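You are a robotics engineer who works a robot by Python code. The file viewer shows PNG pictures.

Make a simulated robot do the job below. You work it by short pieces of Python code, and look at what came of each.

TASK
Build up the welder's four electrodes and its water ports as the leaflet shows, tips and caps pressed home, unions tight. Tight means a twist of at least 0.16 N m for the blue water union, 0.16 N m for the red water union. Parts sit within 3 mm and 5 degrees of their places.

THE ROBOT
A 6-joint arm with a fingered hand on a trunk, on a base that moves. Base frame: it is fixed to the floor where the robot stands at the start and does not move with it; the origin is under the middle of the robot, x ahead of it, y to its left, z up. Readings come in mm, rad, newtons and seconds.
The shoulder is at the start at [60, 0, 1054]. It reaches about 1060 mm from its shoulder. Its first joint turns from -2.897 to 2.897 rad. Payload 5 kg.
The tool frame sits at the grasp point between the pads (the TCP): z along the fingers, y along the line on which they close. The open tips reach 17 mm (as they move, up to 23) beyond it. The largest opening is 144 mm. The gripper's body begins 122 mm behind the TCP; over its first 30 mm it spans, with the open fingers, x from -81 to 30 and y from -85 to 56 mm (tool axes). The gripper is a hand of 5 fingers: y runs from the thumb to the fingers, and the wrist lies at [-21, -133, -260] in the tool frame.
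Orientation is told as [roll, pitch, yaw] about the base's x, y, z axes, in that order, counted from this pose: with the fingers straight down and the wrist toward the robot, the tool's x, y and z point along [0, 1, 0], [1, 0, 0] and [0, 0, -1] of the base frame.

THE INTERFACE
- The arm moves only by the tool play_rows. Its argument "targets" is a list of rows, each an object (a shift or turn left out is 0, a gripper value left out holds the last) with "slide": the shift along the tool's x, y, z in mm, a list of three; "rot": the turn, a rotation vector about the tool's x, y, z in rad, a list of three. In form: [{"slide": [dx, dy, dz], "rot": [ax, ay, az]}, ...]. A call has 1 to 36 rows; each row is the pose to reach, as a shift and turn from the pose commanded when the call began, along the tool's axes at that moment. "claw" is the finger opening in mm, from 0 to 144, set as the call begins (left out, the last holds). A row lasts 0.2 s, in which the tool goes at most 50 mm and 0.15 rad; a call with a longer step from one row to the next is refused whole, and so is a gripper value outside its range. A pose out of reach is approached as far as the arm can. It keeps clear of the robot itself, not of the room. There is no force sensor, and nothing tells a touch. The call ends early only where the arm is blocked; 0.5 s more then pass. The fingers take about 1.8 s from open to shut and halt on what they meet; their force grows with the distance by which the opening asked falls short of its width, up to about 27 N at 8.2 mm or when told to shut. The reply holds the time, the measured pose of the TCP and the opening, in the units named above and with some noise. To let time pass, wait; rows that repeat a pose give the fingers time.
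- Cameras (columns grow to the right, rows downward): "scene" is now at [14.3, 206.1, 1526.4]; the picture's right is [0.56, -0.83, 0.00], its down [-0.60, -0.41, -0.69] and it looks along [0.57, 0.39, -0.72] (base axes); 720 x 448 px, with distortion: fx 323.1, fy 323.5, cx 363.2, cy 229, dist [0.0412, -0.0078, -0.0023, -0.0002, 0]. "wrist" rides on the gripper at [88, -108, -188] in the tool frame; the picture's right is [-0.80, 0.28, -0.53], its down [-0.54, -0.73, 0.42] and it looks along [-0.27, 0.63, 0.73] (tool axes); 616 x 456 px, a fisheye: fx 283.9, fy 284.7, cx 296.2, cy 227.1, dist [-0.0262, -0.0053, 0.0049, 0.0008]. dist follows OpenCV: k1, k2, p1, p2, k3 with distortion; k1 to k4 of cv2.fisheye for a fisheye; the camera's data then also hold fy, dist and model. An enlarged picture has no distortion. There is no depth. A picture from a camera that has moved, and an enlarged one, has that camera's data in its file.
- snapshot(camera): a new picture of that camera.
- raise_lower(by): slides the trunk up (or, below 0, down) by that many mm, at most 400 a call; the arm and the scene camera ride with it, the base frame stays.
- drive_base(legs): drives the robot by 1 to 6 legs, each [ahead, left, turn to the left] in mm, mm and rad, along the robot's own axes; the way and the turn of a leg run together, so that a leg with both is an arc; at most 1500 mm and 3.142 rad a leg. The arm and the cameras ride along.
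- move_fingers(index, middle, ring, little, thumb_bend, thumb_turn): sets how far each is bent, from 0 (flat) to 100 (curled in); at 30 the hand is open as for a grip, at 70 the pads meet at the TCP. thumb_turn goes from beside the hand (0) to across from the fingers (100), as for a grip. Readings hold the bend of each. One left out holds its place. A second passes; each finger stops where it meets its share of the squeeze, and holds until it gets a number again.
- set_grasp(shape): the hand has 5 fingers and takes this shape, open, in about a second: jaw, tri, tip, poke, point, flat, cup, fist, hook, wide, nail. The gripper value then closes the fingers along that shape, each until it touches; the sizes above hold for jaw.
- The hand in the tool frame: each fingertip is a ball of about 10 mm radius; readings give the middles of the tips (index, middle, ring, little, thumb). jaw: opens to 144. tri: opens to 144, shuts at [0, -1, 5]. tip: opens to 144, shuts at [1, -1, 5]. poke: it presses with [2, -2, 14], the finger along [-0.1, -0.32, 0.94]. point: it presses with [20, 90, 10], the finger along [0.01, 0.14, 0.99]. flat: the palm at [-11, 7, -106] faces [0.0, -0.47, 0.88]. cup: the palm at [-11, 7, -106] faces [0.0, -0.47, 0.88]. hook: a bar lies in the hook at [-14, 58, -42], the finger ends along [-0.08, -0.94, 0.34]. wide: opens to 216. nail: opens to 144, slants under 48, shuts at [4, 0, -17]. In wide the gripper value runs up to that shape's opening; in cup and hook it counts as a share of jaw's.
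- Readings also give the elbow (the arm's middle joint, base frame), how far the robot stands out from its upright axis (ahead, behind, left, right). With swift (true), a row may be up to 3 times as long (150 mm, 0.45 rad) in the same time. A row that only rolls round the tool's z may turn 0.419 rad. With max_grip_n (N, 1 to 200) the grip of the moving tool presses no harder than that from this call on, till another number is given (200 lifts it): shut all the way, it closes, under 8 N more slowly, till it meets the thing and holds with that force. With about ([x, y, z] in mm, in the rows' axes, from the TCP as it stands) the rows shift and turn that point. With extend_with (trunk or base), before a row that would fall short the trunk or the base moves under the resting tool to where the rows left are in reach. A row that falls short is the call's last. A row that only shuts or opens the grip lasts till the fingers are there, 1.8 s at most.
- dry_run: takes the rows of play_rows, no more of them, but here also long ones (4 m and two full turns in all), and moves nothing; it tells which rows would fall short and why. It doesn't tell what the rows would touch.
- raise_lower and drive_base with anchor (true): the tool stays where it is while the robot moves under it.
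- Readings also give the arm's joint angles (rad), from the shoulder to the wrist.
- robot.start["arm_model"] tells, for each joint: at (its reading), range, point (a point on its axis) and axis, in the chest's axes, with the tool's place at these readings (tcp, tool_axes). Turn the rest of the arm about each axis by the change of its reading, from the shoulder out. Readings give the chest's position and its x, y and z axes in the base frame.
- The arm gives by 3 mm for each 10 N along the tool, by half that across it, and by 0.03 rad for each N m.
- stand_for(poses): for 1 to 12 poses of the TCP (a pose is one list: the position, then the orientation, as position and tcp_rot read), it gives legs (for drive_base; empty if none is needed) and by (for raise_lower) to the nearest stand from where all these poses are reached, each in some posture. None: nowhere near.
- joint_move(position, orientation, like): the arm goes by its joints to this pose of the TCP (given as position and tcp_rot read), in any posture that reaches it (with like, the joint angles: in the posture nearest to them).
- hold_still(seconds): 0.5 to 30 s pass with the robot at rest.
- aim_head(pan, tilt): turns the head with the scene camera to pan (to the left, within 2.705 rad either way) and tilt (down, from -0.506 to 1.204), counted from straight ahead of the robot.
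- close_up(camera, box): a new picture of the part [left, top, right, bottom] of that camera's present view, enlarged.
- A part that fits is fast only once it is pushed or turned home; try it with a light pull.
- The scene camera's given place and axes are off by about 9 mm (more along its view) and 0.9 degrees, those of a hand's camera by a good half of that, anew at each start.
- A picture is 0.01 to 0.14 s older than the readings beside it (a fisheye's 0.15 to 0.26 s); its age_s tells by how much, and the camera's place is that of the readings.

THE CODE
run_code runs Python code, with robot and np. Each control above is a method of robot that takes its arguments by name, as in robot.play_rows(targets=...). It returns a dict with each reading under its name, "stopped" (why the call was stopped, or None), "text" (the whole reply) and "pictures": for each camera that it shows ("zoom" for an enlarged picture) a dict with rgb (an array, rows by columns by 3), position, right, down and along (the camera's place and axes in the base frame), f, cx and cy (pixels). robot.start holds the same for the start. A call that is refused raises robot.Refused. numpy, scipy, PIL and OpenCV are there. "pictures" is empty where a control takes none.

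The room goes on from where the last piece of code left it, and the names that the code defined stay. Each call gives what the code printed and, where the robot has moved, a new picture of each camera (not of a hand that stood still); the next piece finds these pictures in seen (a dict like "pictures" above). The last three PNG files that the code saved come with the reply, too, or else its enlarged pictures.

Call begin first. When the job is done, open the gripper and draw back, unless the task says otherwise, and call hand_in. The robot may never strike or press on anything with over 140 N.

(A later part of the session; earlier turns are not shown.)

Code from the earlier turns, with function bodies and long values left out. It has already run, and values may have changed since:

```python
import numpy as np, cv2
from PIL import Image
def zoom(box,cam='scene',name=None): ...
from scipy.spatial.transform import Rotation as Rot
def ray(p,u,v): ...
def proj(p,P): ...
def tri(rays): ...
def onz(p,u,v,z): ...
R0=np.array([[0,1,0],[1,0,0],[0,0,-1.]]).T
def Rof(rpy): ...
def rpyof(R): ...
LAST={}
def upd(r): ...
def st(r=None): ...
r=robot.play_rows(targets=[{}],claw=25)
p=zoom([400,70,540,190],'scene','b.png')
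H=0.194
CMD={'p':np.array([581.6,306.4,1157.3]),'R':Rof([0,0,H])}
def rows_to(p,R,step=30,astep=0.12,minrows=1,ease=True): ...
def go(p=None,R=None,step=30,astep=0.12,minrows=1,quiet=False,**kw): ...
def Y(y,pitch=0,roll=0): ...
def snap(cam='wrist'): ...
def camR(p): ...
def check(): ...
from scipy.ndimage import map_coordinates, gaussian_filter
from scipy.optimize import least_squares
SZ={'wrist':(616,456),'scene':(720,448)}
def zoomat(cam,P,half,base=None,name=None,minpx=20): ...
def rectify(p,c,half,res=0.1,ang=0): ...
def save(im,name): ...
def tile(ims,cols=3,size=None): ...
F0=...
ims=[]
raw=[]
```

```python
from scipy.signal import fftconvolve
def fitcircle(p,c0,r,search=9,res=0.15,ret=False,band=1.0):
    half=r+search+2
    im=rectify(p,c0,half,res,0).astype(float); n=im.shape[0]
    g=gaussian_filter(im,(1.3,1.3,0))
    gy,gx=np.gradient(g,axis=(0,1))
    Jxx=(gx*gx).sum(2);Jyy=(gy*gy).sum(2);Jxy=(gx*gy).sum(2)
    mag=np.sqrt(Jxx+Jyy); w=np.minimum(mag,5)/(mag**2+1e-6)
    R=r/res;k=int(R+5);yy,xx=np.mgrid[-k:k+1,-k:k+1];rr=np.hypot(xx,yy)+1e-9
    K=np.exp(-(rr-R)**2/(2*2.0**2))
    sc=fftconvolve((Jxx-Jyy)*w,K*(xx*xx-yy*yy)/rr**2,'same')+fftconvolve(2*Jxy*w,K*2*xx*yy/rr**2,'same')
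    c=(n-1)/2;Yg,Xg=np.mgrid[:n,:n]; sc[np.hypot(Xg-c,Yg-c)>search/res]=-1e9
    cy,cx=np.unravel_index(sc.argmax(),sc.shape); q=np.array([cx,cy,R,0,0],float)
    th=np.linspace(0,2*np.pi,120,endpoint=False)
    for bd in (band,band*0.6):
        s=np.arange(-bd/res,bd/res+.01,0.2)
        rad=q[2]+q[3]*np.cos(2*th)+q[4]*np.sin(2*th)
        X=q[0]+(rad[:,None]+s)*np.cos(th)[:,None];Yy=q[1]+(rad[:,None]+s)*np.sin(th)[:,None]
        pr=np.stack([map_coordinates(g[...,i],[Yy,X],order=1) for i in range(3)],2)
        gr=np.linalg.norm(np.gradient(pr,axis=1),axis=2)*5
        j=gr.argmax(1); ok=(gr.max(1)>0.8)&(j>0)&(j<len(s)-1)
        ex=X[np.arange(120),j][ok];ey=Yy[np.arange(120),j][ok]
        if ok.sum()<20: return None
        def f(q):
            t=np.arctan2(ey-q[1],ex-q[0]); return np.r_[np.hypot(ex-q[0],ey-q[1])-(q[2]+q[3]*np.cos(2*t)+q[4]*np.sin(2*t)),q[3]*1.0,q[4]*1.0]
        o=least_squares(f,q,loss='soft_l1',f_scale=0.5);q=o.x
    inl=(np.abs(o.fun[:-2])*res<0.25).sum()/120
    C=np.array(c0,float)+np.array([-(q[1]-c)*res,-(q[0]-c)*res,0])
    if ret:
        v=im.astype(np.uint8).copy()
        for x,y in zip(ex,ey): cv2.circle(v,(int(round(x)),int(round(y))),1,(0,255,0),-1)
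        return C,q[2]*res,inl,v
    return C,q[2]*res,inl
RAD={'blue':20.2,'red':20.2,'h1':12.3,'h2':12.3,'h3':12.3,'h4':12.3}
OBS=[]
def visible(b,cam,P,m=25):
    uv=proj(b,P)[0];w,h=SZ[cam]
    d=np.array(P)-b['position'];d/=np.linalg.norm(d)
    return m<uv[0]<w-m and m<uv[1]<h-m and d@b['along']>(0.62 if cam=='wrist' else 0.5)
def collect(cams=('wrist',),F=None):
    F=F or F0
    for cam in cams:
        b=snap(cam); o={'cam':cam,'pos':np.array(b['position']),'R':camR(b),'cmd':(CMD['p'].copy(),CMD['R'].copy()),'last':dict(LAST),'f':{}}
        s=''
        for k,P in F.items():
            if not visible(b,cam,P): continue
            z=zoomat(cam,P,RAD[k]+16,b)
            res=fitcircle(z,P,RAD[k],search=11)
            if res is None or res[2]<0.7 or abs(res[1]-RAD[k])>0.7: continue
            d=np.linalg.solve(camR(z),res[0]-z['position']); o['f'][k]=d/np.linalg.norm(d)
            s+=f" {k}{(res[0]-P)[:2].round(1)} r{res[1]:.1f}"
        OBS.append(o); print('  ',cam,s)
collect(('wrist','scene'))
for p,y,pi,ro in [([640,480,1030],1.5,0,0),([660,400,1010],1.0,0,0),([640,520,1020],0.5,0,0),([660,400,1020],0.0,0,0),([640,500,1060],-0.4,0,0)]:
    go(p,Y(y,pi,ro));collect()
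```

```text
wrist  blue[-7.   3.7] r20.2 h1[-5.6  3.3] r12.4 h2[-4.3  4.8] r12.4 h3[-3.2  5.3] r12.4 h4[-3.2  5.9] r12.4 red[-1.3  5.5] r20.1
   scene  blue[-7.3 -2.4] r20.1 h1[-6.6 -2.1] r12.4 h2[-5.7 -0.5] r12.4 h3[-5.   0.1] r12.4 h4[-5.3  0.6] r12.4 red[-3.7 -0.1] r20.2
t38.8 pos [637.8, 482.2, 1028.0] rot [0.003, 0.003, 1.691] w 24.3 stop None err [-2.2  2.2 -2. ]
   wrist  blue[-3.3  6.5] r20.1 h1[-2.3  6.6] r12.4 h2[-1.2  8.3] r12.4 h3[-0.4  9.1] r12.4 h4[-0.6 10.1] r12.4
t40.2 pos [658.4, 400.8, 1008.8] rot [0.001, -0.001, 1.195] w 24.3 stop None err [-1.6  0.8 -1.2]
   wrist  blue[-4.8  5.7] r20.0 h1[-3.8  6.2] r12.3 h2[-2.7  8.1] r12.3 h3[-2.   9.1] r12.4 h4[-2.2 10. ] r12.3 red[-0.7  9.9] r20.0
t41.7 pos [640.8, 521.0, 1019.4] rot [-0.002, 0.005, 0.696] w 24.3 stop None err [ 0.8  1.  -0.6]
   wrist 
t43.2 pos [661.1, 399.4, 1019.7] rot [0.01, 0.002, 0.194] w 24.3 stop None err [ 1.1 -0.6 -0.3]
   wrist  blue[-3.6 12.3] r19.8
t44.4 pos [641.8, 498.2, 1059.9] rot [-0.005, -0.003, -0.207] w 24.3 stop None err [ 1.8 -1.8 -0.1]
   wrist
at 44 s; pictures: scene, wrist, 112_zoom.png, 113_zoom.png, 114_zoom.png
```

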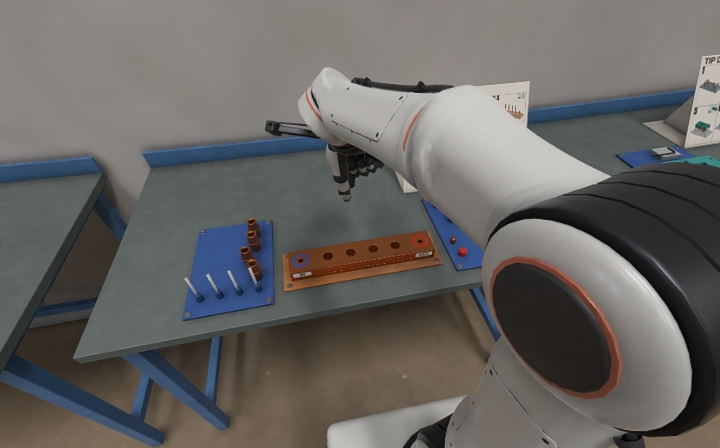

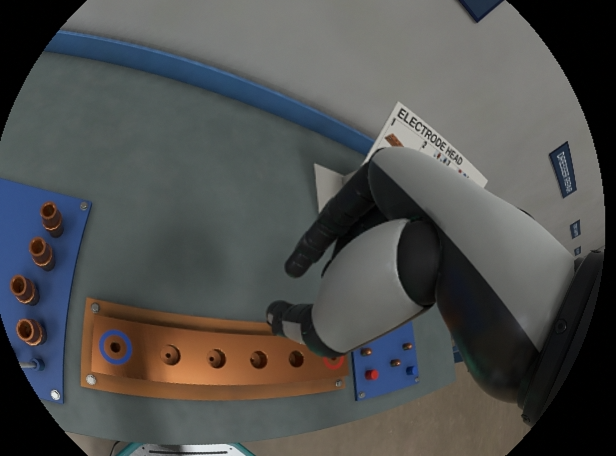

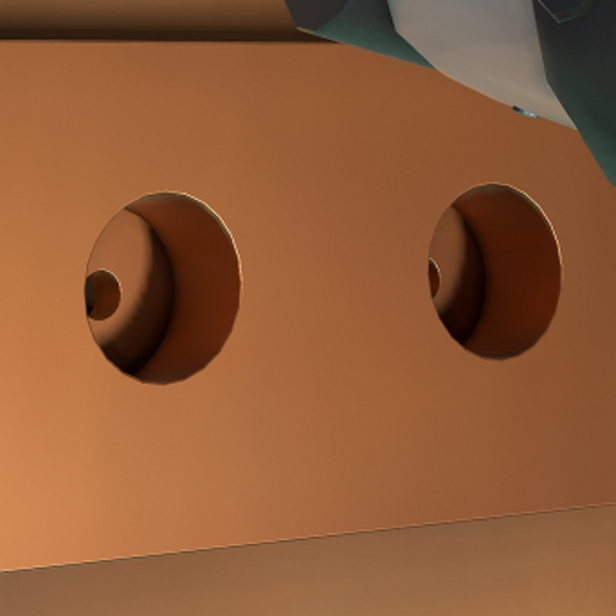

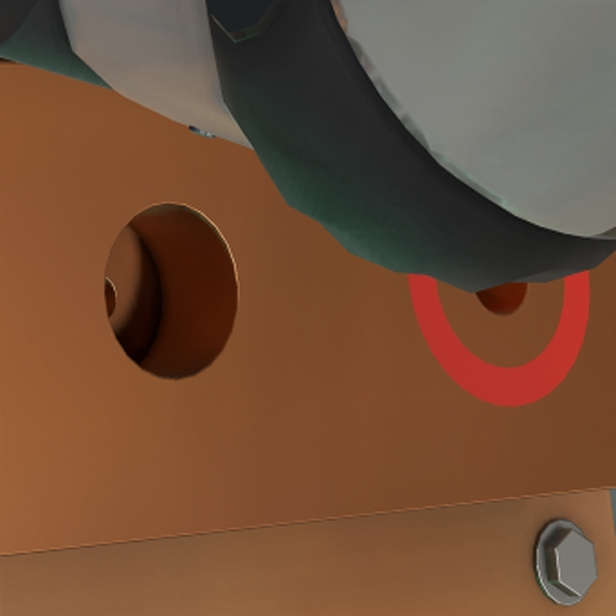

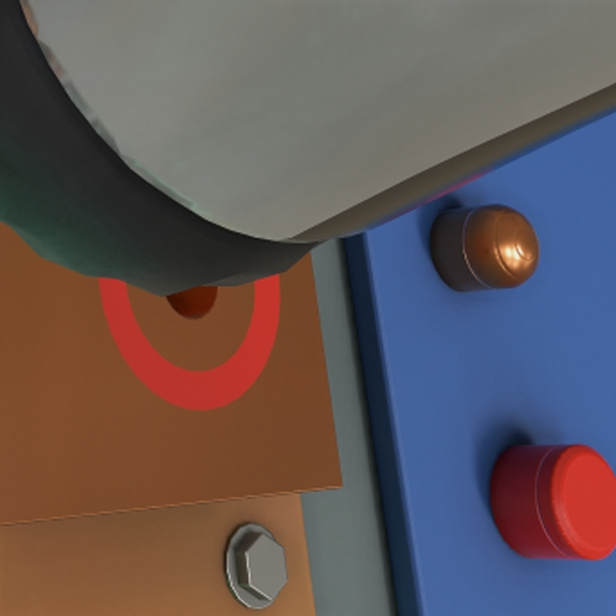

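```python
CAL={'wrist':np.zeros(6),'scene':np.zeros(6)}
def corr(pos,R,c): return pos+R@c[:3], R@Rot.from_rotvec(c[3:]).as_matrix()
def orth(R):
    u,_,v=np.linalg.svd(R);return u@v
def fix(p,cam):
    q=dict(p); pos,R=corr(np.array(p['position'],float),orth(camR(p)),CAL[cam])
    q['rawpos']=np.array(p['position'],float);q['rawR']=orth(camR(p))
    q['position']=pos;q['right'],q['down'],q['along']=R.T; q['cam']=cam
    return q
def snap(cam='wrist'): return fix(robot.snapshot(camera=cam)['pictures'][cam],cam)
def zoom(box,cam='scene',name=None):
    p=robot.close_up(camera=cam,box=[float(x) for x in box])['pictures']['zoom']
    if name: save(p['rgb'],name)
    return fix(p,cam)
def collect(cams=('wrist',),F=None,quiet=False):
    F=F or F0
    for cam in cams:
        b=snap(cam); o={'cam':cam,'pos':b['rawpos'],'R':b['rawR'],'cmd':(CMD['p'].copy(),CMD['R'].copy()),'last':dict(LAST),'f':{}}
        s=''
        for k,P in F.items():
            if not visible(b,cam,P): continue
            z=zoomat(cam,P,RAD[k]+14,b)
            res=fitcircle(z,P,RAD[k],search=9)
            if res is None or res[2]<0.7 or abs(res[1]-RAD[k])>0.7: continue
            d=np.linalg.solve(camR(z),res[0]-z['position']); o['f'][k]=d/np.linalg.norm(d)
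            s+=f" {k}{(res[0]-P)[:2].round(1)} r{res[1]:.1f}"
        OBS.append(o); print('  ',cam,s)
KEYS=['blue','h1','h2','h3','h4','red']
def blockpts(x):
    e=np.array([np.sin(x[3]),-np.cos(x[3]),0])
    return {k:x[:3]+e*s for k,s in zip(KEYS,[-x[5],-1.5*x[4],-.5*x[4],.5*x[4],1.5*x[4],x[5]])}
BX=np.array([590,460,907,0.2,58,154.])
def bundle(obs,show=True):
    global BX
    def res(x,ret=False):
        pts=blockpts(x[12:18]);out=[];per=[]
        for o in obs:
            pos,R=corr(o['pos'],orth(o['R']),x[:6] if o['cam']=='wrist' else x[6:12]);e=[]
            for k,d in o['f'].items():
                v=R.T@(pts[k]-pos); e.append(v[:2]/np.linalg.norm(v)*np.linalg.norm(v)-d[:2]*np.linalg.norm(v))
            per.append(np.array(e)); out+=list(np.ravel(e))
        if ret: return per
        return np.r_[np.array(out)/0.5,x[:3]/4,x[3:6]/0.008,x[6:9]/7,x[9:12]/0.012]
    o=least_squares(res,np.r_[CAL['wrist'],CAL['scene'],BX],x_scale=[1,1,1,.003,.003,.003]*2+[1,1,1,.003,1,1])
    CAL['wrist']=o.x[:6];CAL['scene']=o.x[6:12];BX=o.x[12:]
    F0.update(blockpts(BX))
    sd=np.sqrt(np.diag(np.linalg.inv(o.jac.T@o.jac)))
    print('wrist',o.x[:3],o.x[3:6]*1000,'sd',sd[:3],sd[3:6]*1000);print('scene',o.x[6:9],o.x[9:12]*1000);print('block',BX,BX[3]*1000,'sd',sd[12:])
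    if show:
        for ob,e in zip(obs,res(o.x,True)):
            if len(e): print(ob['cam'],len(e),e.mean(0),e.std(0))
bundle(OBS)
collect(('wrist','scene'))
for p,y,pi,ro in [([660,400,1020],0.0,0,0),([640,520,1020],0.5,0,0),([600,400,980],0.5,0,0),([620,470,980],1.0,0,0),([560,470,1100],1.0,-0.3,0),([600,500,1000],1.6,0,0.0),([600,500,1020],2.0,0,0.0)]:
    go(p,Y(y,pi,ro));collect()
bundle(OBS)
```

```text
wrist [-4.11  0.26  2.47] [-8.89 13.23 -0.57] sd [2.25 1.98 2.77] [3.22 3.44 4.01]
scene [ -5.65   0.94 -15.47] [-4.58 -8.85  3.49]
block [594.7  466.25 888.73   0.2   59.88 159.75] 198.1634777866005 sd [0.59 0.65 4.26 0.   0.3  0.71]
wrist 6 [ 0.48 -0.18] [0.13 0.46]
scene 6 [-0.  0.] [0.12 0.11]
wrist 5 [-0.4 -0.1] [0.32 0.06]
wrist 6 [-0.16  0.39] [0.12 0.3 ]
wrist 1 [-0.01 -0.97] [0. 0.]
   wrist  blue[-4.9  3.5] r20.8 h1[-5.4  3.5] r12.9 h2[-5.8  3.2] r13.0 h3[-6.1  2.2] r12.7
   scene  h1[-0.1 -0.2] r12.9 h2[-0.  -0.2] r12.9 h3[-0.1 -0.1] r12.9 h4[ 0.  -0.1] r12.9
t46.1 pos [660.9, 401.0, 1018.2] rot [-0.004, 0.002, 0.19] w 24.3 stop None err [ 0.9  1.  -1.8]
   wrist  blue[-3.  -0.8] r20.5 h1[-3.3  0.5] r12.8 h2[-3.4  1.4] r12.8 h4[-3.1  0.7] r12.4
t47.7 pos [640.8, 520.7, 1019.7] rot [-0.003, 0.002, 0.695] w 24.3 stop None err [ 0.8  0.7 -0.3]
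   wrist  blue[-2.9  0.3] r20.8 h2[-2.5  0.1] r12.5 h3[-2.7 -0.4] r12.6 h4[-2.5 -1. ] r12.5
t49.2 pos [600.6, 399.3, 982.1] rot [0.001, -0.005, 0.691] w 24.3 stop None err [ 0.6 -0.7  2.1]
   wrist  blue[-4.6 -2.7] r20.5 h1[-4.5 -1.3] r12.7 h2[-4.2 -0.3] r12.8 h3[-3.8  0.2] r12.8
t50.6 pos [619.3, 470.9, 979.2] rot [0.0, 0.003, 1.193] w 24.3 stop None err [-0.7  0.9 -0.8]
   wrist  h2[-2.4  1.4] r12.3 h3[-2.2  0.8] r12.4 h4[-2.5  0.2] r12.5
t52.1 pos [555.9, 468.2, 1100.0] rot [-0.001, -0.301, 1.195] w 24.3 stop None err [-4.1 -1.8  0. ]
   wrist  blue[-2.5 -2.1] r20.9 h1[-2.9 -2. ] r12.9 h2[-3.1 -1.8] r12.9 h3[-3.2 -1.7] r12.9 h4[-3.3 -1.7] r12.9
t53.8 pos [599.4, 496.0, 999.1] rot [0.004, 0.004, 1.794] w 24.3 stop None err [-0.6 -4.  -0.9]
   wrist  h1[ 0.6 -1.2] r12.3
t55.0 pos [599.9, 500.3, 1019.6] rot [-0.002, -0.003, 2.192] w 24.3 stop None err [-0.1  0.3 -0.4]
   wrist  h2[-0.5  0.3] r12.8 h4[ 0.9 -0.4] r12.3
wrist [-4.51  1.08  4.8 ] [-1.76  7.03 -2.72] sd [0.86 0.63 0.89] [1.69 1.93 1.42]
scene [ -6.8    2.32 -19.47] [ -7.91 -10.98  -1.96]
block [592.83 468.91 883.91   0.21  60.39 160.9 ] 205.0657750580277 sd [0.16 0.17 1.16 0.   0.13 0.31]
wrist 6 [0.68 0.36] [0.15 0.52]
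scene 6 [0.05 0.01] [0.11 0.12]
wrist 5 [-0.36 -0.42] [0.29 0.15]
wrist 6 [-1.15  0.74] [0.15 0.16]
wrist 1 [-1.77  0.68] [0. 0.]
wrist 4 [ 0.59 -0.51] [0.28 0.51]
scene 4 [-0.08 -0.02] [0.11 0.02]
wrist 4 [-0.3  -0.23] [0.32 0.41]
wrist 4 [-0.92 -0.44] [0.28 0.16]
wrist 4 [ 0.94 -0.42] [0.09 0.56]
wrist 3 [0.35 0.84] [0.14 0.49]
wrist 5 [0.17 0.02] [0.16 0.08]
wrist 1 [ 0.05 -1.82] [0. 0.]
wrist 2 [ 1.03 -0.27] [0.24 0.66]
at 55 s; pictures: scene, wrist, 178_zoom.png, 179_zoom.png, 180_zoom.png
```

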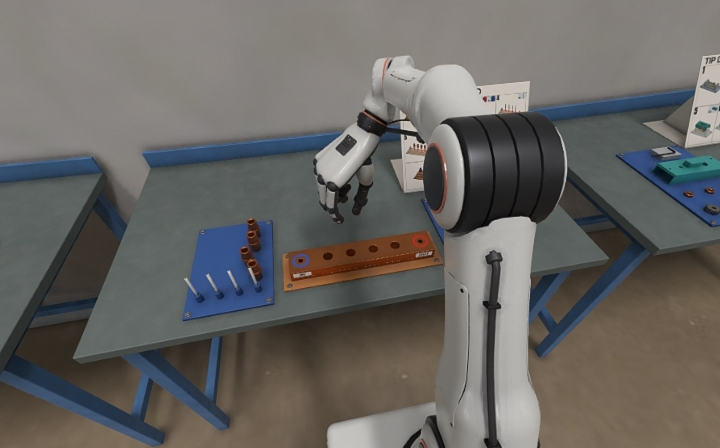

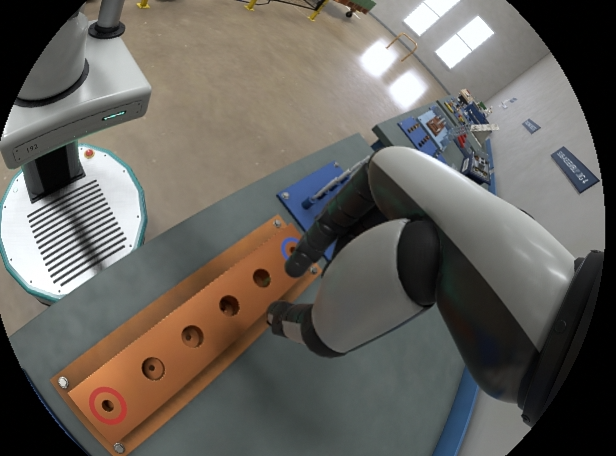

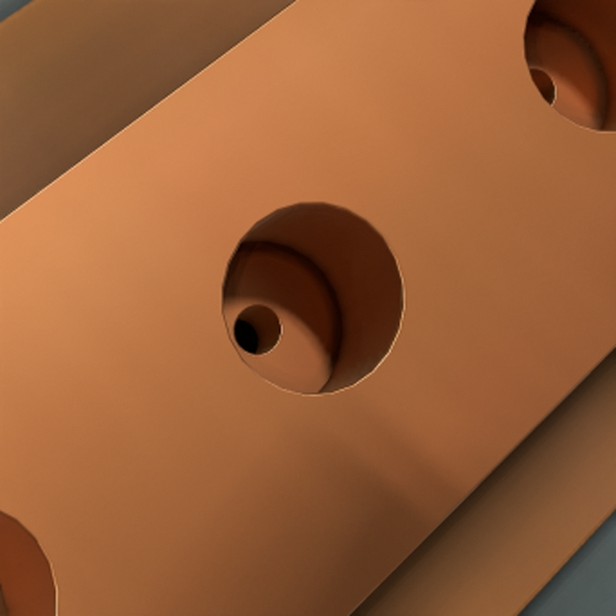

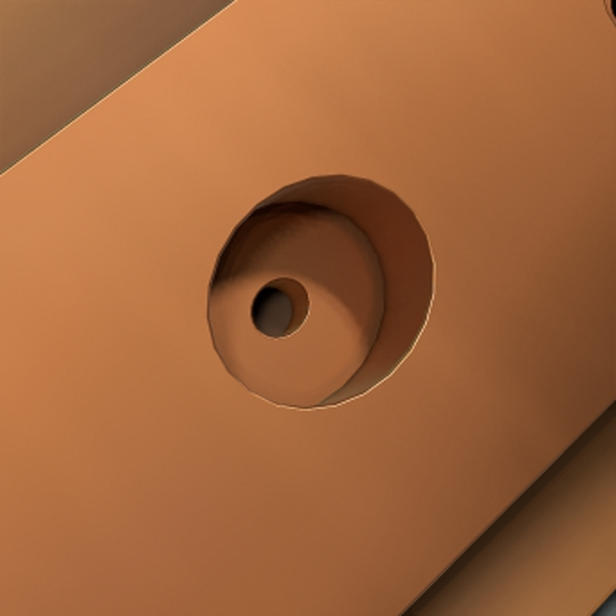

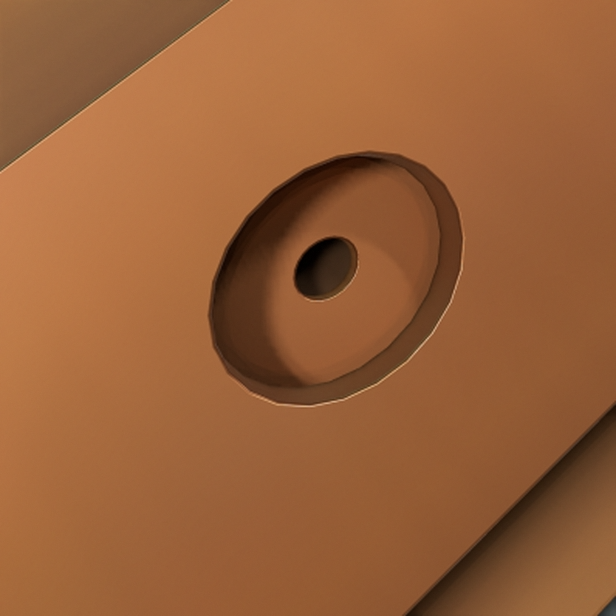

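```python
RAD={'blue':20.8,'red':20.8,'h1':12.7,'h2':12.7,'h3':12.7,'h4':12.7}
def hold(s=0.5): return upd(robot.hold_still(seconds=s))
OLD=OBS; OBS=[]
hold();collect(('wrist','scene'))
for p,y,pi,ro in [([580,470,960],1.57,0,0),([570,400,1000],1.57,0,0),([620,440,950],1.2,0,0),([640,380,1040],1.0,0,0),([640,420,950],0.7,0,0),([660,380,1000],0.3,0,0),([670,400,1000],0.0,0,0),([660,400,1020],-0.4,0,0),([560,400,1050],0.3,-0.25,0),([600,420,1030],0.8,0,0.3),([600,420,1030],0.8,0.2,-0.2)]:
    go(p,Y(y,pi,ro),quiet=True);hold();print(st(),np.array(LAST['position'])-CMD['p']);collect()
bundle(OBS)
save(snap('scene')['rgb'],'a.png')
```

```text
wrist  h1[ 0.1 -2.4] r13.1 h2[ 0.1 -2.5] r13.1 h3[ 0.1 -2.5] r13.1 h4[ 0.1 -2.2] r13.1
   scene  blue[0.5 0. ] r21.1 h1[ 0.1 -0.2] r13.0 h2[ 0.1 -0.1] r13.0 h3[ 0. -0.] r13.0 h4[0.1 0. ] r13.0 red[0.5 0. ] r21.1
t57.2 pos [578.9, 467.2, 958.5] rot [0.0, 0.0, 1.763] w 24.3 stop None [-1.1 -2.8 -1.5]
   wrist  blue[ 0.4 -0.1] r21.3 h2[ 0.5 -1.5] r13.1 h3[ 0.7 -1.8] r13.0 h4[ 0.7 -2. ] r13.1
t58.7 pos [569.0, 399.6, 999.3] rot [0.0, 0.0, 1.763] w 23.9 stop None [-1.  -0.4 -0.7]
   wrist  blue[-0.2  1.9] r21.3 h4[-0.4 -0.4] r13.0 red[-0.3 -0.6] r21.1
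t60.4 pos [619.8, 439.5, 949.5] rot [-0.004, -0.002, 1.396] w 23.9 stop None [-0.2 -0.5 -0.5]
   wrist  blue[-1.3 -2. ] r21.0 h1[-1.5 -2. ] r12.9 h2[-1.5 -1.6] r13.0 h3[-1.6 -1.2] r13.0 h4[-1.5 -1.1] r13.0 red[-1.4 -1. ] r21.1
t62.1 pos [639.9, 379.2, 1037.4] rot [0.001, 0.002, 1.199] w 23.9 stop None [-0.1 -0.8 -2.6]
   wrist  blue[0.3 0.3] r21.1 h1[ 0.2 -0.1] r13.0 h2[ 0.2 -0.1] r13.0 h3[ 0.1 -0.1] r13.1 h4[ 0.2 -0. ] r13.0 red[ 0.4 -0.3] r21.2
t63.7 pos [640.2, 420.8, 949.1] rot [-0.003, 0.001, 0.89] w 23.9 stop None [ 0.2  0.8 -0.9]
   wrist  blue[-1.   0.6] r21.1 h1[-1.   0.5] r13.0 h2[-0.8  0.7] r13.1 h3[-0.6  0.7] r13.1 h4[-0.3  0.3] r13.1 red[ 0.3 -0.4] r21.4
t65.7 pos [658.7, 378.9, 1000.9] rot [-0.002, 0.0, 0.495] w 23.9 stop None [-1.3 -1.1  0.9]
   wrist  blue[ 1.6 -1.5] r20.8 h1[ 1.5 -0.6] r12.9 h2[1.4 0.1] r12.9 h3[1.4 0.8] r13.0 h4[1.5 1.1] r12.9 red[1.8 1.1] r21.1
t67.1 pos [667.4, 398.6, 999.3] rot [-0.003, 0.001, 0.191] w 23.9 stop None [-2.6 -1.4 -0.7]
   wrist  h1[1.  0.2] r13.0 h2[1.1 0.6] r13.1 h3[1.4 0.7] r13.0 h4[1.4 0.6] r13.2 red[ 2.  -0.4] r21.3
t69.0 pos [657.4, 398.5, 1018.6] rot [0.001, 0.002, -0.206] w 23.9 stop None [-2.6 -1.5 -1.4]
   wrist  h1[ 1.6 -0.7] r13.0 h2[ 1.5 -0.3] r12.9 h3[ 1.4 -0.1] r13.0 h4[ 1.4 -0. ] r13.2 red[ 1.3 -0.9] r21.0
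t71.9 pos [560.0, 400.5, 1047.8] rot [0.0, -0.249, 0.496] w 23.9 stop None [-0.   0.5 -2.2]
   wrist  blue[2.2 0.6] r21.0 h1[2.  0.9] r12.9 h2[2.  1.3] r12.9 h3[2.1 1.6] r13.0 h4[2.2 1.7] r13.0 red[2.7 1.5] r21.2
t74.1 pos [599.2, 420.3, 1028.7] rot [0.299, 0.001, 0.993] w 23.9 stop None [-0.8  0.3 -1.3]
   wrist  blue[-0.7  0.5] r21.0 h1[-0.8  0.5] r13.0 h2[-0.8  0.7] r13.0 h3[-0.8  0.8] r13.0 h4[-0.6  0.7] r13.0 red[-0.3  0.2] r21.2
t76.0 pos [599.1, 419.9, 1030.7] rot [-0.2, 0.2, 0.988] w 23.9 stop None [-0.9 -0.1  0.7]
   wrist  blue[ 0.3 -2.5] r21.0 h1[ 0.4 -2.4] r13.0 h2[ 0.8 -2.1] r13.0 h3[ 1.1 -1.9] r13.0 h4[ 1.4 -1.9] r13.1 red[ 2.2 -2.4] r21.2
wrist [2.99 0.1  2.74] [-1.91 -2.31  0.13] sd [0.56 0.52 0.53] [1.34 1.46 1.55]
scene [ -5.62   0.75 -17.59] [ -3.71 -10.8   -3.24]
block [594.21 467.36 890.69   0.21  59.9  159.97] 207.44080694124648 sd [0.17 0.19 0.52 0.   0.13 0.32]
wrist 4 [ 0.01 -0.22] [0.04 0.02]
scene 6 [-0.01  0.  ] [0.13 0.16]
wrist 4 [-0.69 -0.55] [0.04 0.16]
wrist 3 [0.03 0.78] [0.17 0.13]
wrist 6 [ 0.92 -0.28] [0.08 0.32]
wrist 6 [-0.11  0.1 ] [0.14 0.23]
wrist 6 [0.23 0.38] [0.26 0.34]
wrist 6 [-0.69  0.38] [0.26 0.34]
wrist 5 [-0.25  0.22] [0.29 0.05]
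wrist 5 [-0.45 -0.48] [0.04 0.14]
wrist 6 [0.86 0.16] [0.22 0.04]
wrist 6 [ 0.01 -0.21] [0.1  0.09]
wrist 6 [-0.35 -0.19] [0.19 0.1 ]
at 76 s; pictures: scene, wrist, a.png
```

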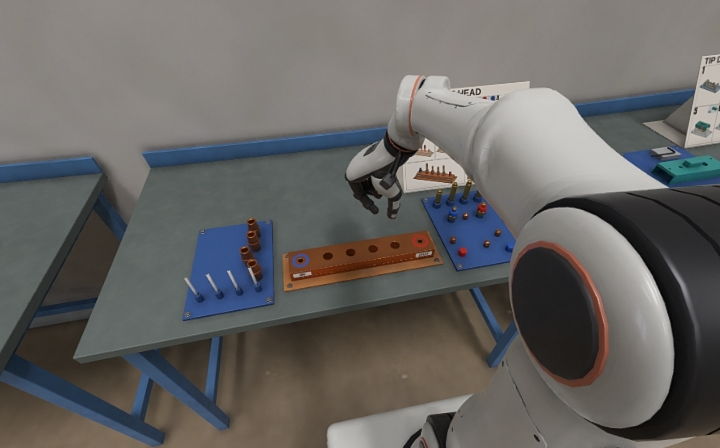

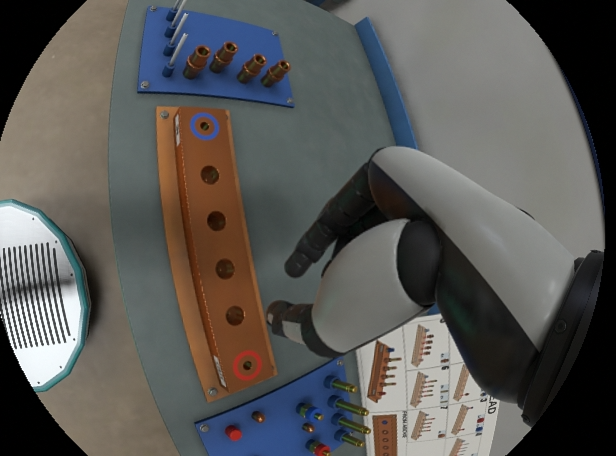

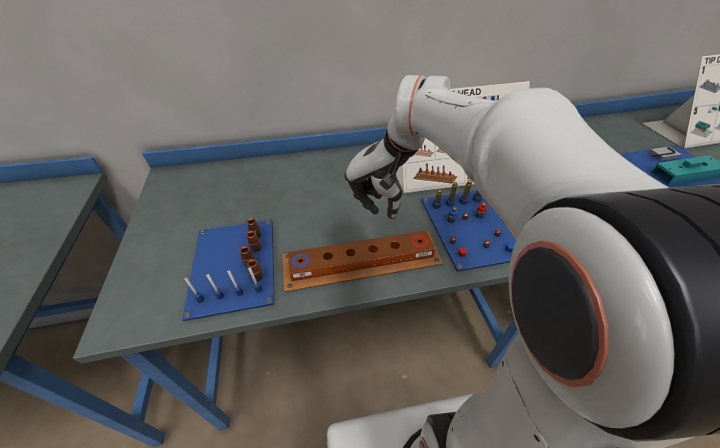

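```python
H=0.2074
O=np.array([594.2,467.35,0.]);EA=np.array([np.cos(H),np.sin(H),0]);EU=np.array([-np.sin(H),np.cos(H),0]);EZ=np.array([0,0,1.])
def T(a,u,z): return O+a*EA+u*EU+z*EZ
def Ti(P): P=np.array(P,float)-O; return np.array([P@EA,P@EU,P[2]])
ZB=890.7
sc=snap('scene')
for n,uv,z in [('bu',(452,211),895),('ru',(483,206),895),('rc',(463,251),870),('bc',(510,247),870),('tip1',(453,240),868),('tip2',(465,216),868),('tip3',(486,244),868),('tip4',(498,233),868),('s1',(437,204),865),('s4',(478,199),865),('leafL',(404,193),850),('leafR',(524,177),850)]:
    print(n,Ti(onz(sc,*uv,z)))
VIEWS={}
def survey(tag,pts,half=70):
    hold(); b=snap('wrist'); VIEWS[tag]={'base':b}
    for k,P in pts.items():
        if visible(b,'wrist',P): VIEWS[tag][k]=zoomat('wrist',P,half,b)
    return b
RP={'un':T(110,-330,890),'sh':T(170,-330,900),'near':T(-10,-320,860)}
go(T(60,-380,1040),Y(0.3)); b1=survey('r1',RP,100)
go(T(30,-430,1030),Y(1.2)); b2=survey('r2',RP,100)
save(tile([VIEWS[t][k]['rgb'] for t in('r1','r2') for k in RP if k in VIEWS[t]],3,600),'a.png')
```

```text
bu [  88.73 -286.58  895.  ]
ru [  89.68 -383.47  895.  ]
rc [ -41.32 -269.    870.  ]
bc [ -54.33 -397.84  870.  ]
tip1 [   3.21 -259.62  868.  ]
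tip2 [  86.24 -332.08  868.  ]
tip3 [ -29.46 -341.56  868.  ]
tip4 [   1.76 -393.31  868.  ]
s1 [ 157.91 -271.88  865.  ]
s4 [ 152.74 -405.89  865.  ]
leafL [ 248.23 -193.46  850.  ]
leafR [ 241.33 -620.74  850.  ]
t79.3 pos [732.1, 106.4, 1038.8] rot [-0.003, -0.001, 0.506] w 23.9 stop None err [ 0.94 -1.45 -1.2 ]
t82.0 pos [710.5, 52.0, 1030.0] rot [-0.002, -0.003, 1.407] w 23.9 stop None err [-1.6  -0.74  0.  ]
at 83 s; pictures: scene, wrist, a.png
```

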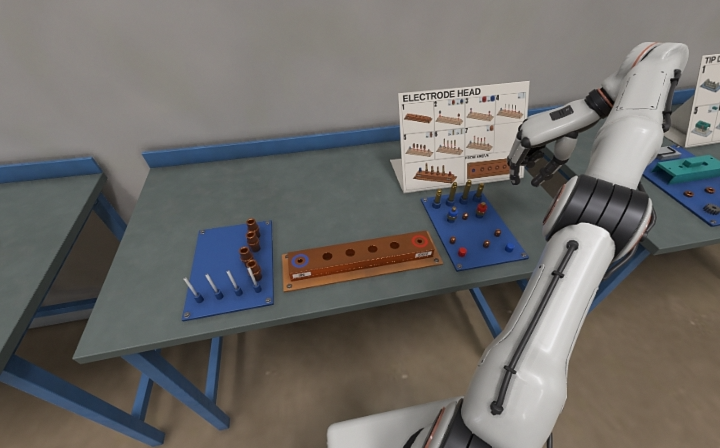

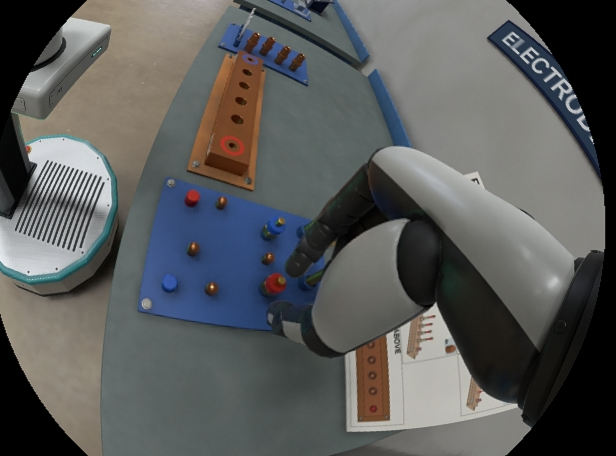

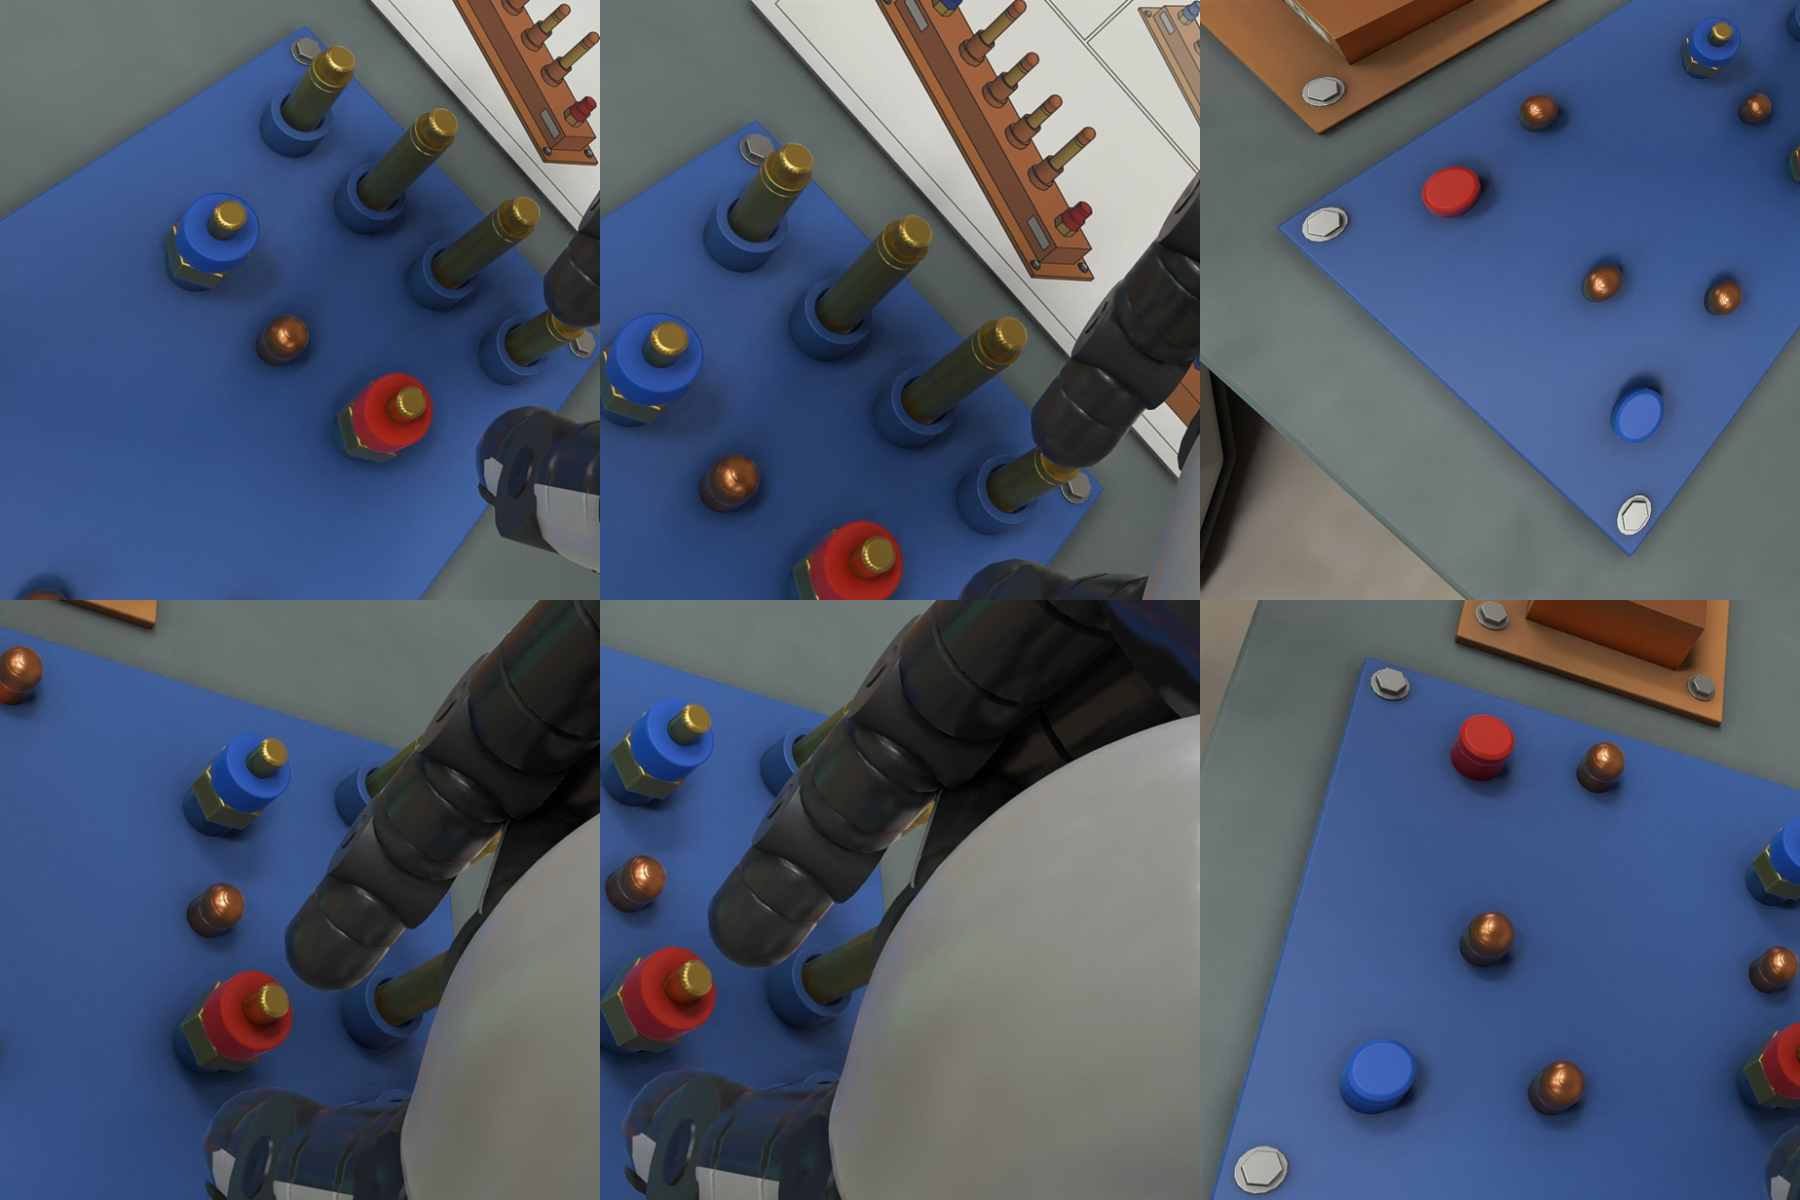

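```python
def tp(tag,k,x,y):
    p=VIEWS[tag][k]; s=p['rgb'].shape[0]/600
    return ray(p,(x%600)*s,(y%600)*s)
PT={}
for n,a,b in [('bu',('un',229,215),('un',272,751)),('ru',('un',410,402),('un',272,1001)),('t2',('un',286,335),('un',223,903)),('rc',('near',1450,190),('near',1487,738)),('bc',('near',1637,415),('near',1381,1070)),('t1',('near',1540,109),('near',1604,758)),('t3',('near',1604,282),('near',1493,930)),('t4',('near',1725,295),('near',1565,1079)),('boltNL',('near',1324,222),('near',1390,681)),('boltNR',('near',1634,513),('near',1260,1168))]:
    X,e=tri([tp('r1',*a),tp('r2',*b)]);PT[n]=X;print(n,Ti(X),np.round(e,1))
def side(p,P,hw=25,z0=-50,z1=15,res=0.125,grid=True,marks=(),axis=None):
    # picture on the upright plane through P that faces the camera
    P=np.array(P,float);v=P-p['position'];az=EZ if axis is None else axis
    v=v-az*(v@az);v/=np.linalg.norm(v);e=np.cross(v,az)
    xs=np.arange(-hw,hw,res)+res/2;zs=np.arange(z1,z0,-res)-res/2
    Q=P+xs[None,:,None]*e+zs[:,None,None]*az
    uv=proj(p,Q.reshape(-1,3)).reshape(len(zs),len(xs),2).astype(np.float32)
    im=cv2.remap(p['rgb'],uv[...,0],uv[...,1],cv2.INTER_CUBIC)
    if grid:
        for x in range(-int(hw//5)*5,int(hw)+1,5):
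            c=int((x+hw)/res);cv2.line(im,(c,0),(c,14 if x else 30),(255,255,0),1);cv2.line(im,(c,im.shape[0]-14),(c,im.shape[0]),(255,255,0),1)
        for z in range(int(np.ceil((P[2]+z0)/5))*5,int(P[2]+z1)+1,5):
            rr=int((P[2]+z1-z)/res);cv2.line(im,(0,rr),(12,rr),(255,255,0),1)
            if z%10==0: cv2.putText(im,str(z),(14,rr+4),0,0.4,(255,255,0),1)
    return im,e
def sideproj(p,P,Q,hw,z1,res):
    P=np.array(P,float);c=p['position'];v=P-c;v[2]=0;v/=np.linalg.norm(v);e=np.cross(v,EZ)
    D=np.atleast_2d(Q)-c;t=((P-c)@v)/(D@v);X=c+D*t[:,None]
    return np.c_[((X-P)@e+hw)/res-.5,(P[2]+z1-X[:,2])/res-.5]
def circ(C,r,n=60,axis=None):
    t=np.linspace(0,2*np.pi,n);ex=np.array([1.,0,0]);ey=np.array([0,1.,0])
    if axis is not None: ex=np.cross(ey,axis);ex/=np.linalg.norm(ex);ey=np.cross(axis,ex)
    return np.array(C)+r*(np.cos(t)[:,None]*ex+np.sin(t)[:,None]*ey)
def sidem(p,P,rings=(),hw=25,z0=-50,z1=15,res=0.125,col=(0,255,0)):
    im,e=side(p,P,hw,z0,z1,res)
    for rg in rings:
        for x,y in sideproj(p,P,circ(rg[0],rg[1],48),hw,z1,res): cv2.circle(im,(int(round(x)),int(round(y))),1,rg[2] if len(rg)>2 else col,-1)
    return im
bs=snap('scene');bw=snap('wrist')
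ims=[]
for k in ['bu','ru']:
    for cam,b in (('scene',bs),('wrist',bw)):
        z=zoomat(cam,PT[k]-[0,0,25],45,b);ims.append(sidem(z,PT[k],z0=-75,z1=15))
save(tile(ims,4),'a.png')
ims=[]
for k in ['rc','t1']:
    for cam,b in (('scene',bs),('wrist',bw)):
        z=zoomat(cam,PT[k]-[0,0,10],35,b);ims.append(sidem(z,PT[k],z0=-50,z1=25))
save(tile(ims,4),'b.png')
```

```text
bu [  87.22 -289.23  907.95] [0.2 0.2]
ru [  87.45 -379.76  907.86] [0.1 0.1]
t2 [  87.9  -333.02  871.56] [0. 0.]
rc [ -40.82 -267.25  873.32] [0.4 0.4]
bc [ -52.19 -398.52  872.99] [0.4 0.4]
t1 [   5.59 -260.22  872.52] [0.6 0.6]
t3 [ -26.22 -344.9   874.06] [0. 0.]
t4 [   5.52 -393.31  872.98] [0.2 0.2]
boltNL [ -76.85 -244.57  858.66] [0. 0.]
boltNR [ -76.89 -428.41  859.61] [0.1 0.1]
at 83 s; pictures: a.png, b.png
```

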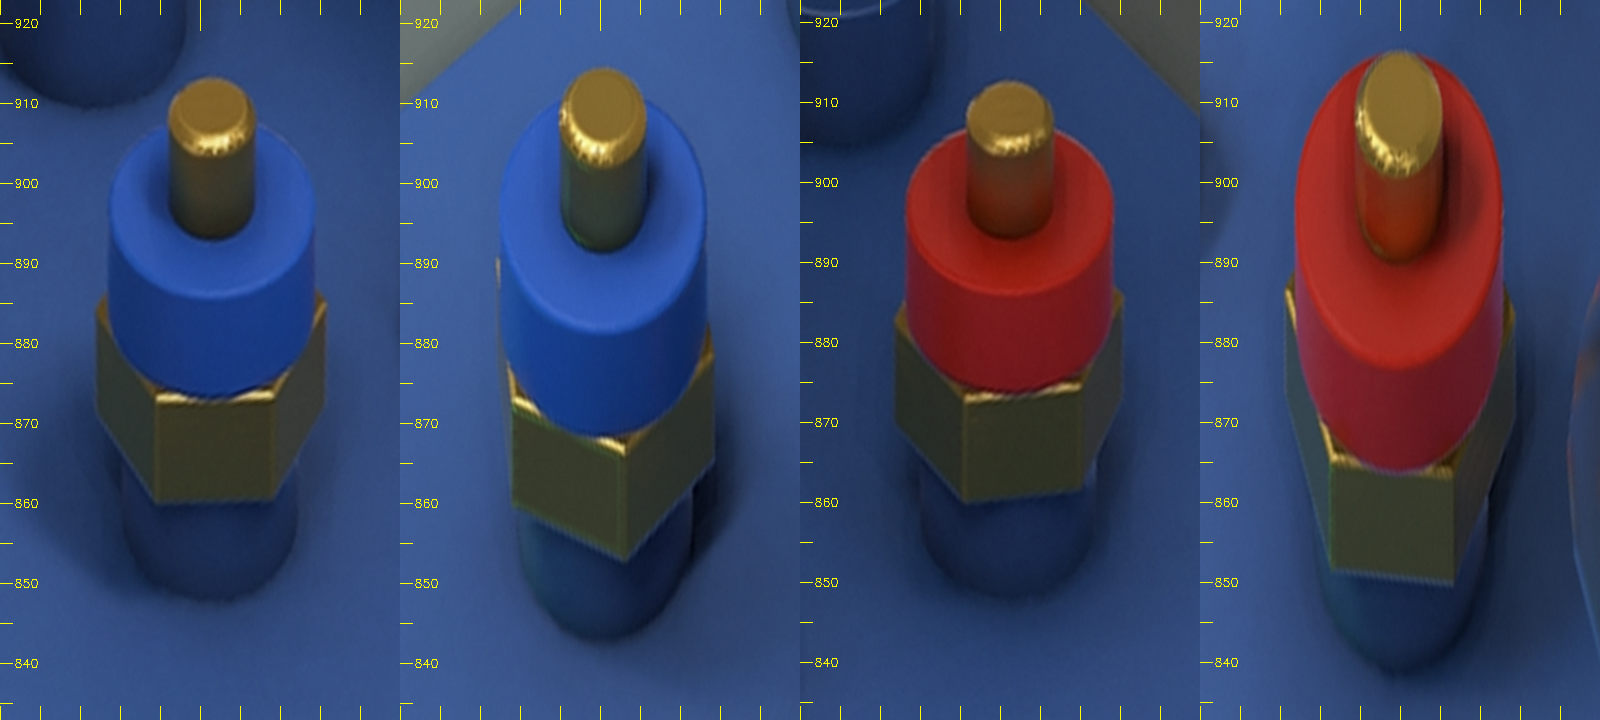

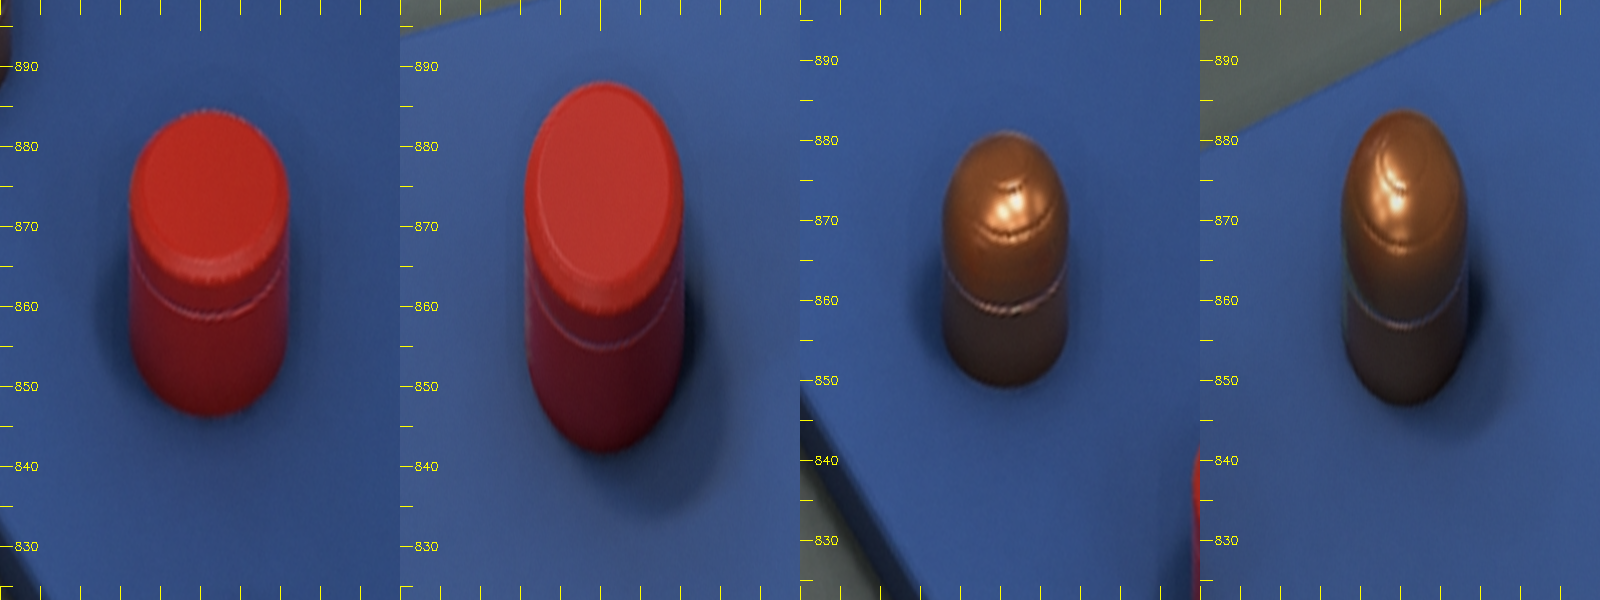

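```python
go(T(60,-400,1060),Y(0.0)); hold()
SH0={'s1':(336,63),'s2':(440,124),'s3':(522,212)}
b=snap('wrist');bs=snap('scene')
zs=zoomat('scene',T(157,-340,900),70,bs); save(zs['rgb'],'a.png'); VIEWS['sh_s']=zs
go(T(40,-440,1060),Y(0.3)); hold()
zw=zoomat('wrist',T(157,-340,900),100); save(zw['rgb'],'b.png'); VIEWS['sh_w']=zw
robot.set_grasp(shape='tri')
print(robot.dry_run(targets=rows_to(T(-50,0,1300),Y(1.57),step=100,astep=0.5))['text'])
go(T(-50,0,1280),Y(1.57),claw=40); 
r=upd(robot.aim_head(pan=0.0,tilt=0.4))
z=zoomat('scene',CMD['p']+[0,0,80],150)
save(side(z,CMD['p'],130,-40,200,0.35)[0],'c.png');print(LAST['text'])
```

```text
t85.2 pos [734.2, 87.4, 1060.4] rot [-0.002, -0.002, 0.203] w 23.9 stop None err [-1.08 -0.88  0.4 ]
t86.7 pos [723.1, 43.6, 1058.5] rot [0.003, -0.002, 0.511] w 23.9 stop None err [-0.85 -1.42 -1.5 ]
every row is in reach
fingertips at the last pose, as now bent (base frame): [[515.0, 534.0, 1295.0], [541.0, 536.0, 1294.0], [582.0, 454.0, 1379.0], [597.0, 455.0, 1388.0], [561.0, 376.0, 1297.0]]
t93.0 pos [545.2, 453.9, 1278.6] rot [-0.003, 0.0, 1.775] w 39.3 stop None err [-0.07 -3.15 -1.4 ]
t: 94.3
position: [545.2, 453.4, 1278.9]
tcp_rot: [-0.003, 0.0, 1.775]
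width: 39.3
shape: tri
bend: [59.0, 59.0, 95.0, 96.0, 59.0, 100.0]
fingertips: [[12.2, 30.4, 5.5], [-12.1, 29.8, 6.4], [-35.2, -9.3, -78.7], [-52.1, -11.8, -88.0], [-0.7, -32.2, 3.4]]
joint angles: [0.188, 0.143, 0.0, 1.173, -0.255, 2.424, -2.501]
elbow: [205.6, 324.7, 1399.0]
trunk travel left (down, up): [-463.0, 127.0]
robot x, y, heading: [57.7, 312.0, 0.194]
stands out: [595.0, 319.0, 319.0, 319.0]
chest position: [57.0, 313.6, 1053.7]
chest axes: [[0.9813, 0.1923, -0.0008], [-0.1923, 0.9813, -0.0003], [0.0007, 0.0005, 1.0]]
head pan, tilt: [0.0, 0.4]
at 94 s; pictures: scene, wrist, a.png, b.png, c.png
```

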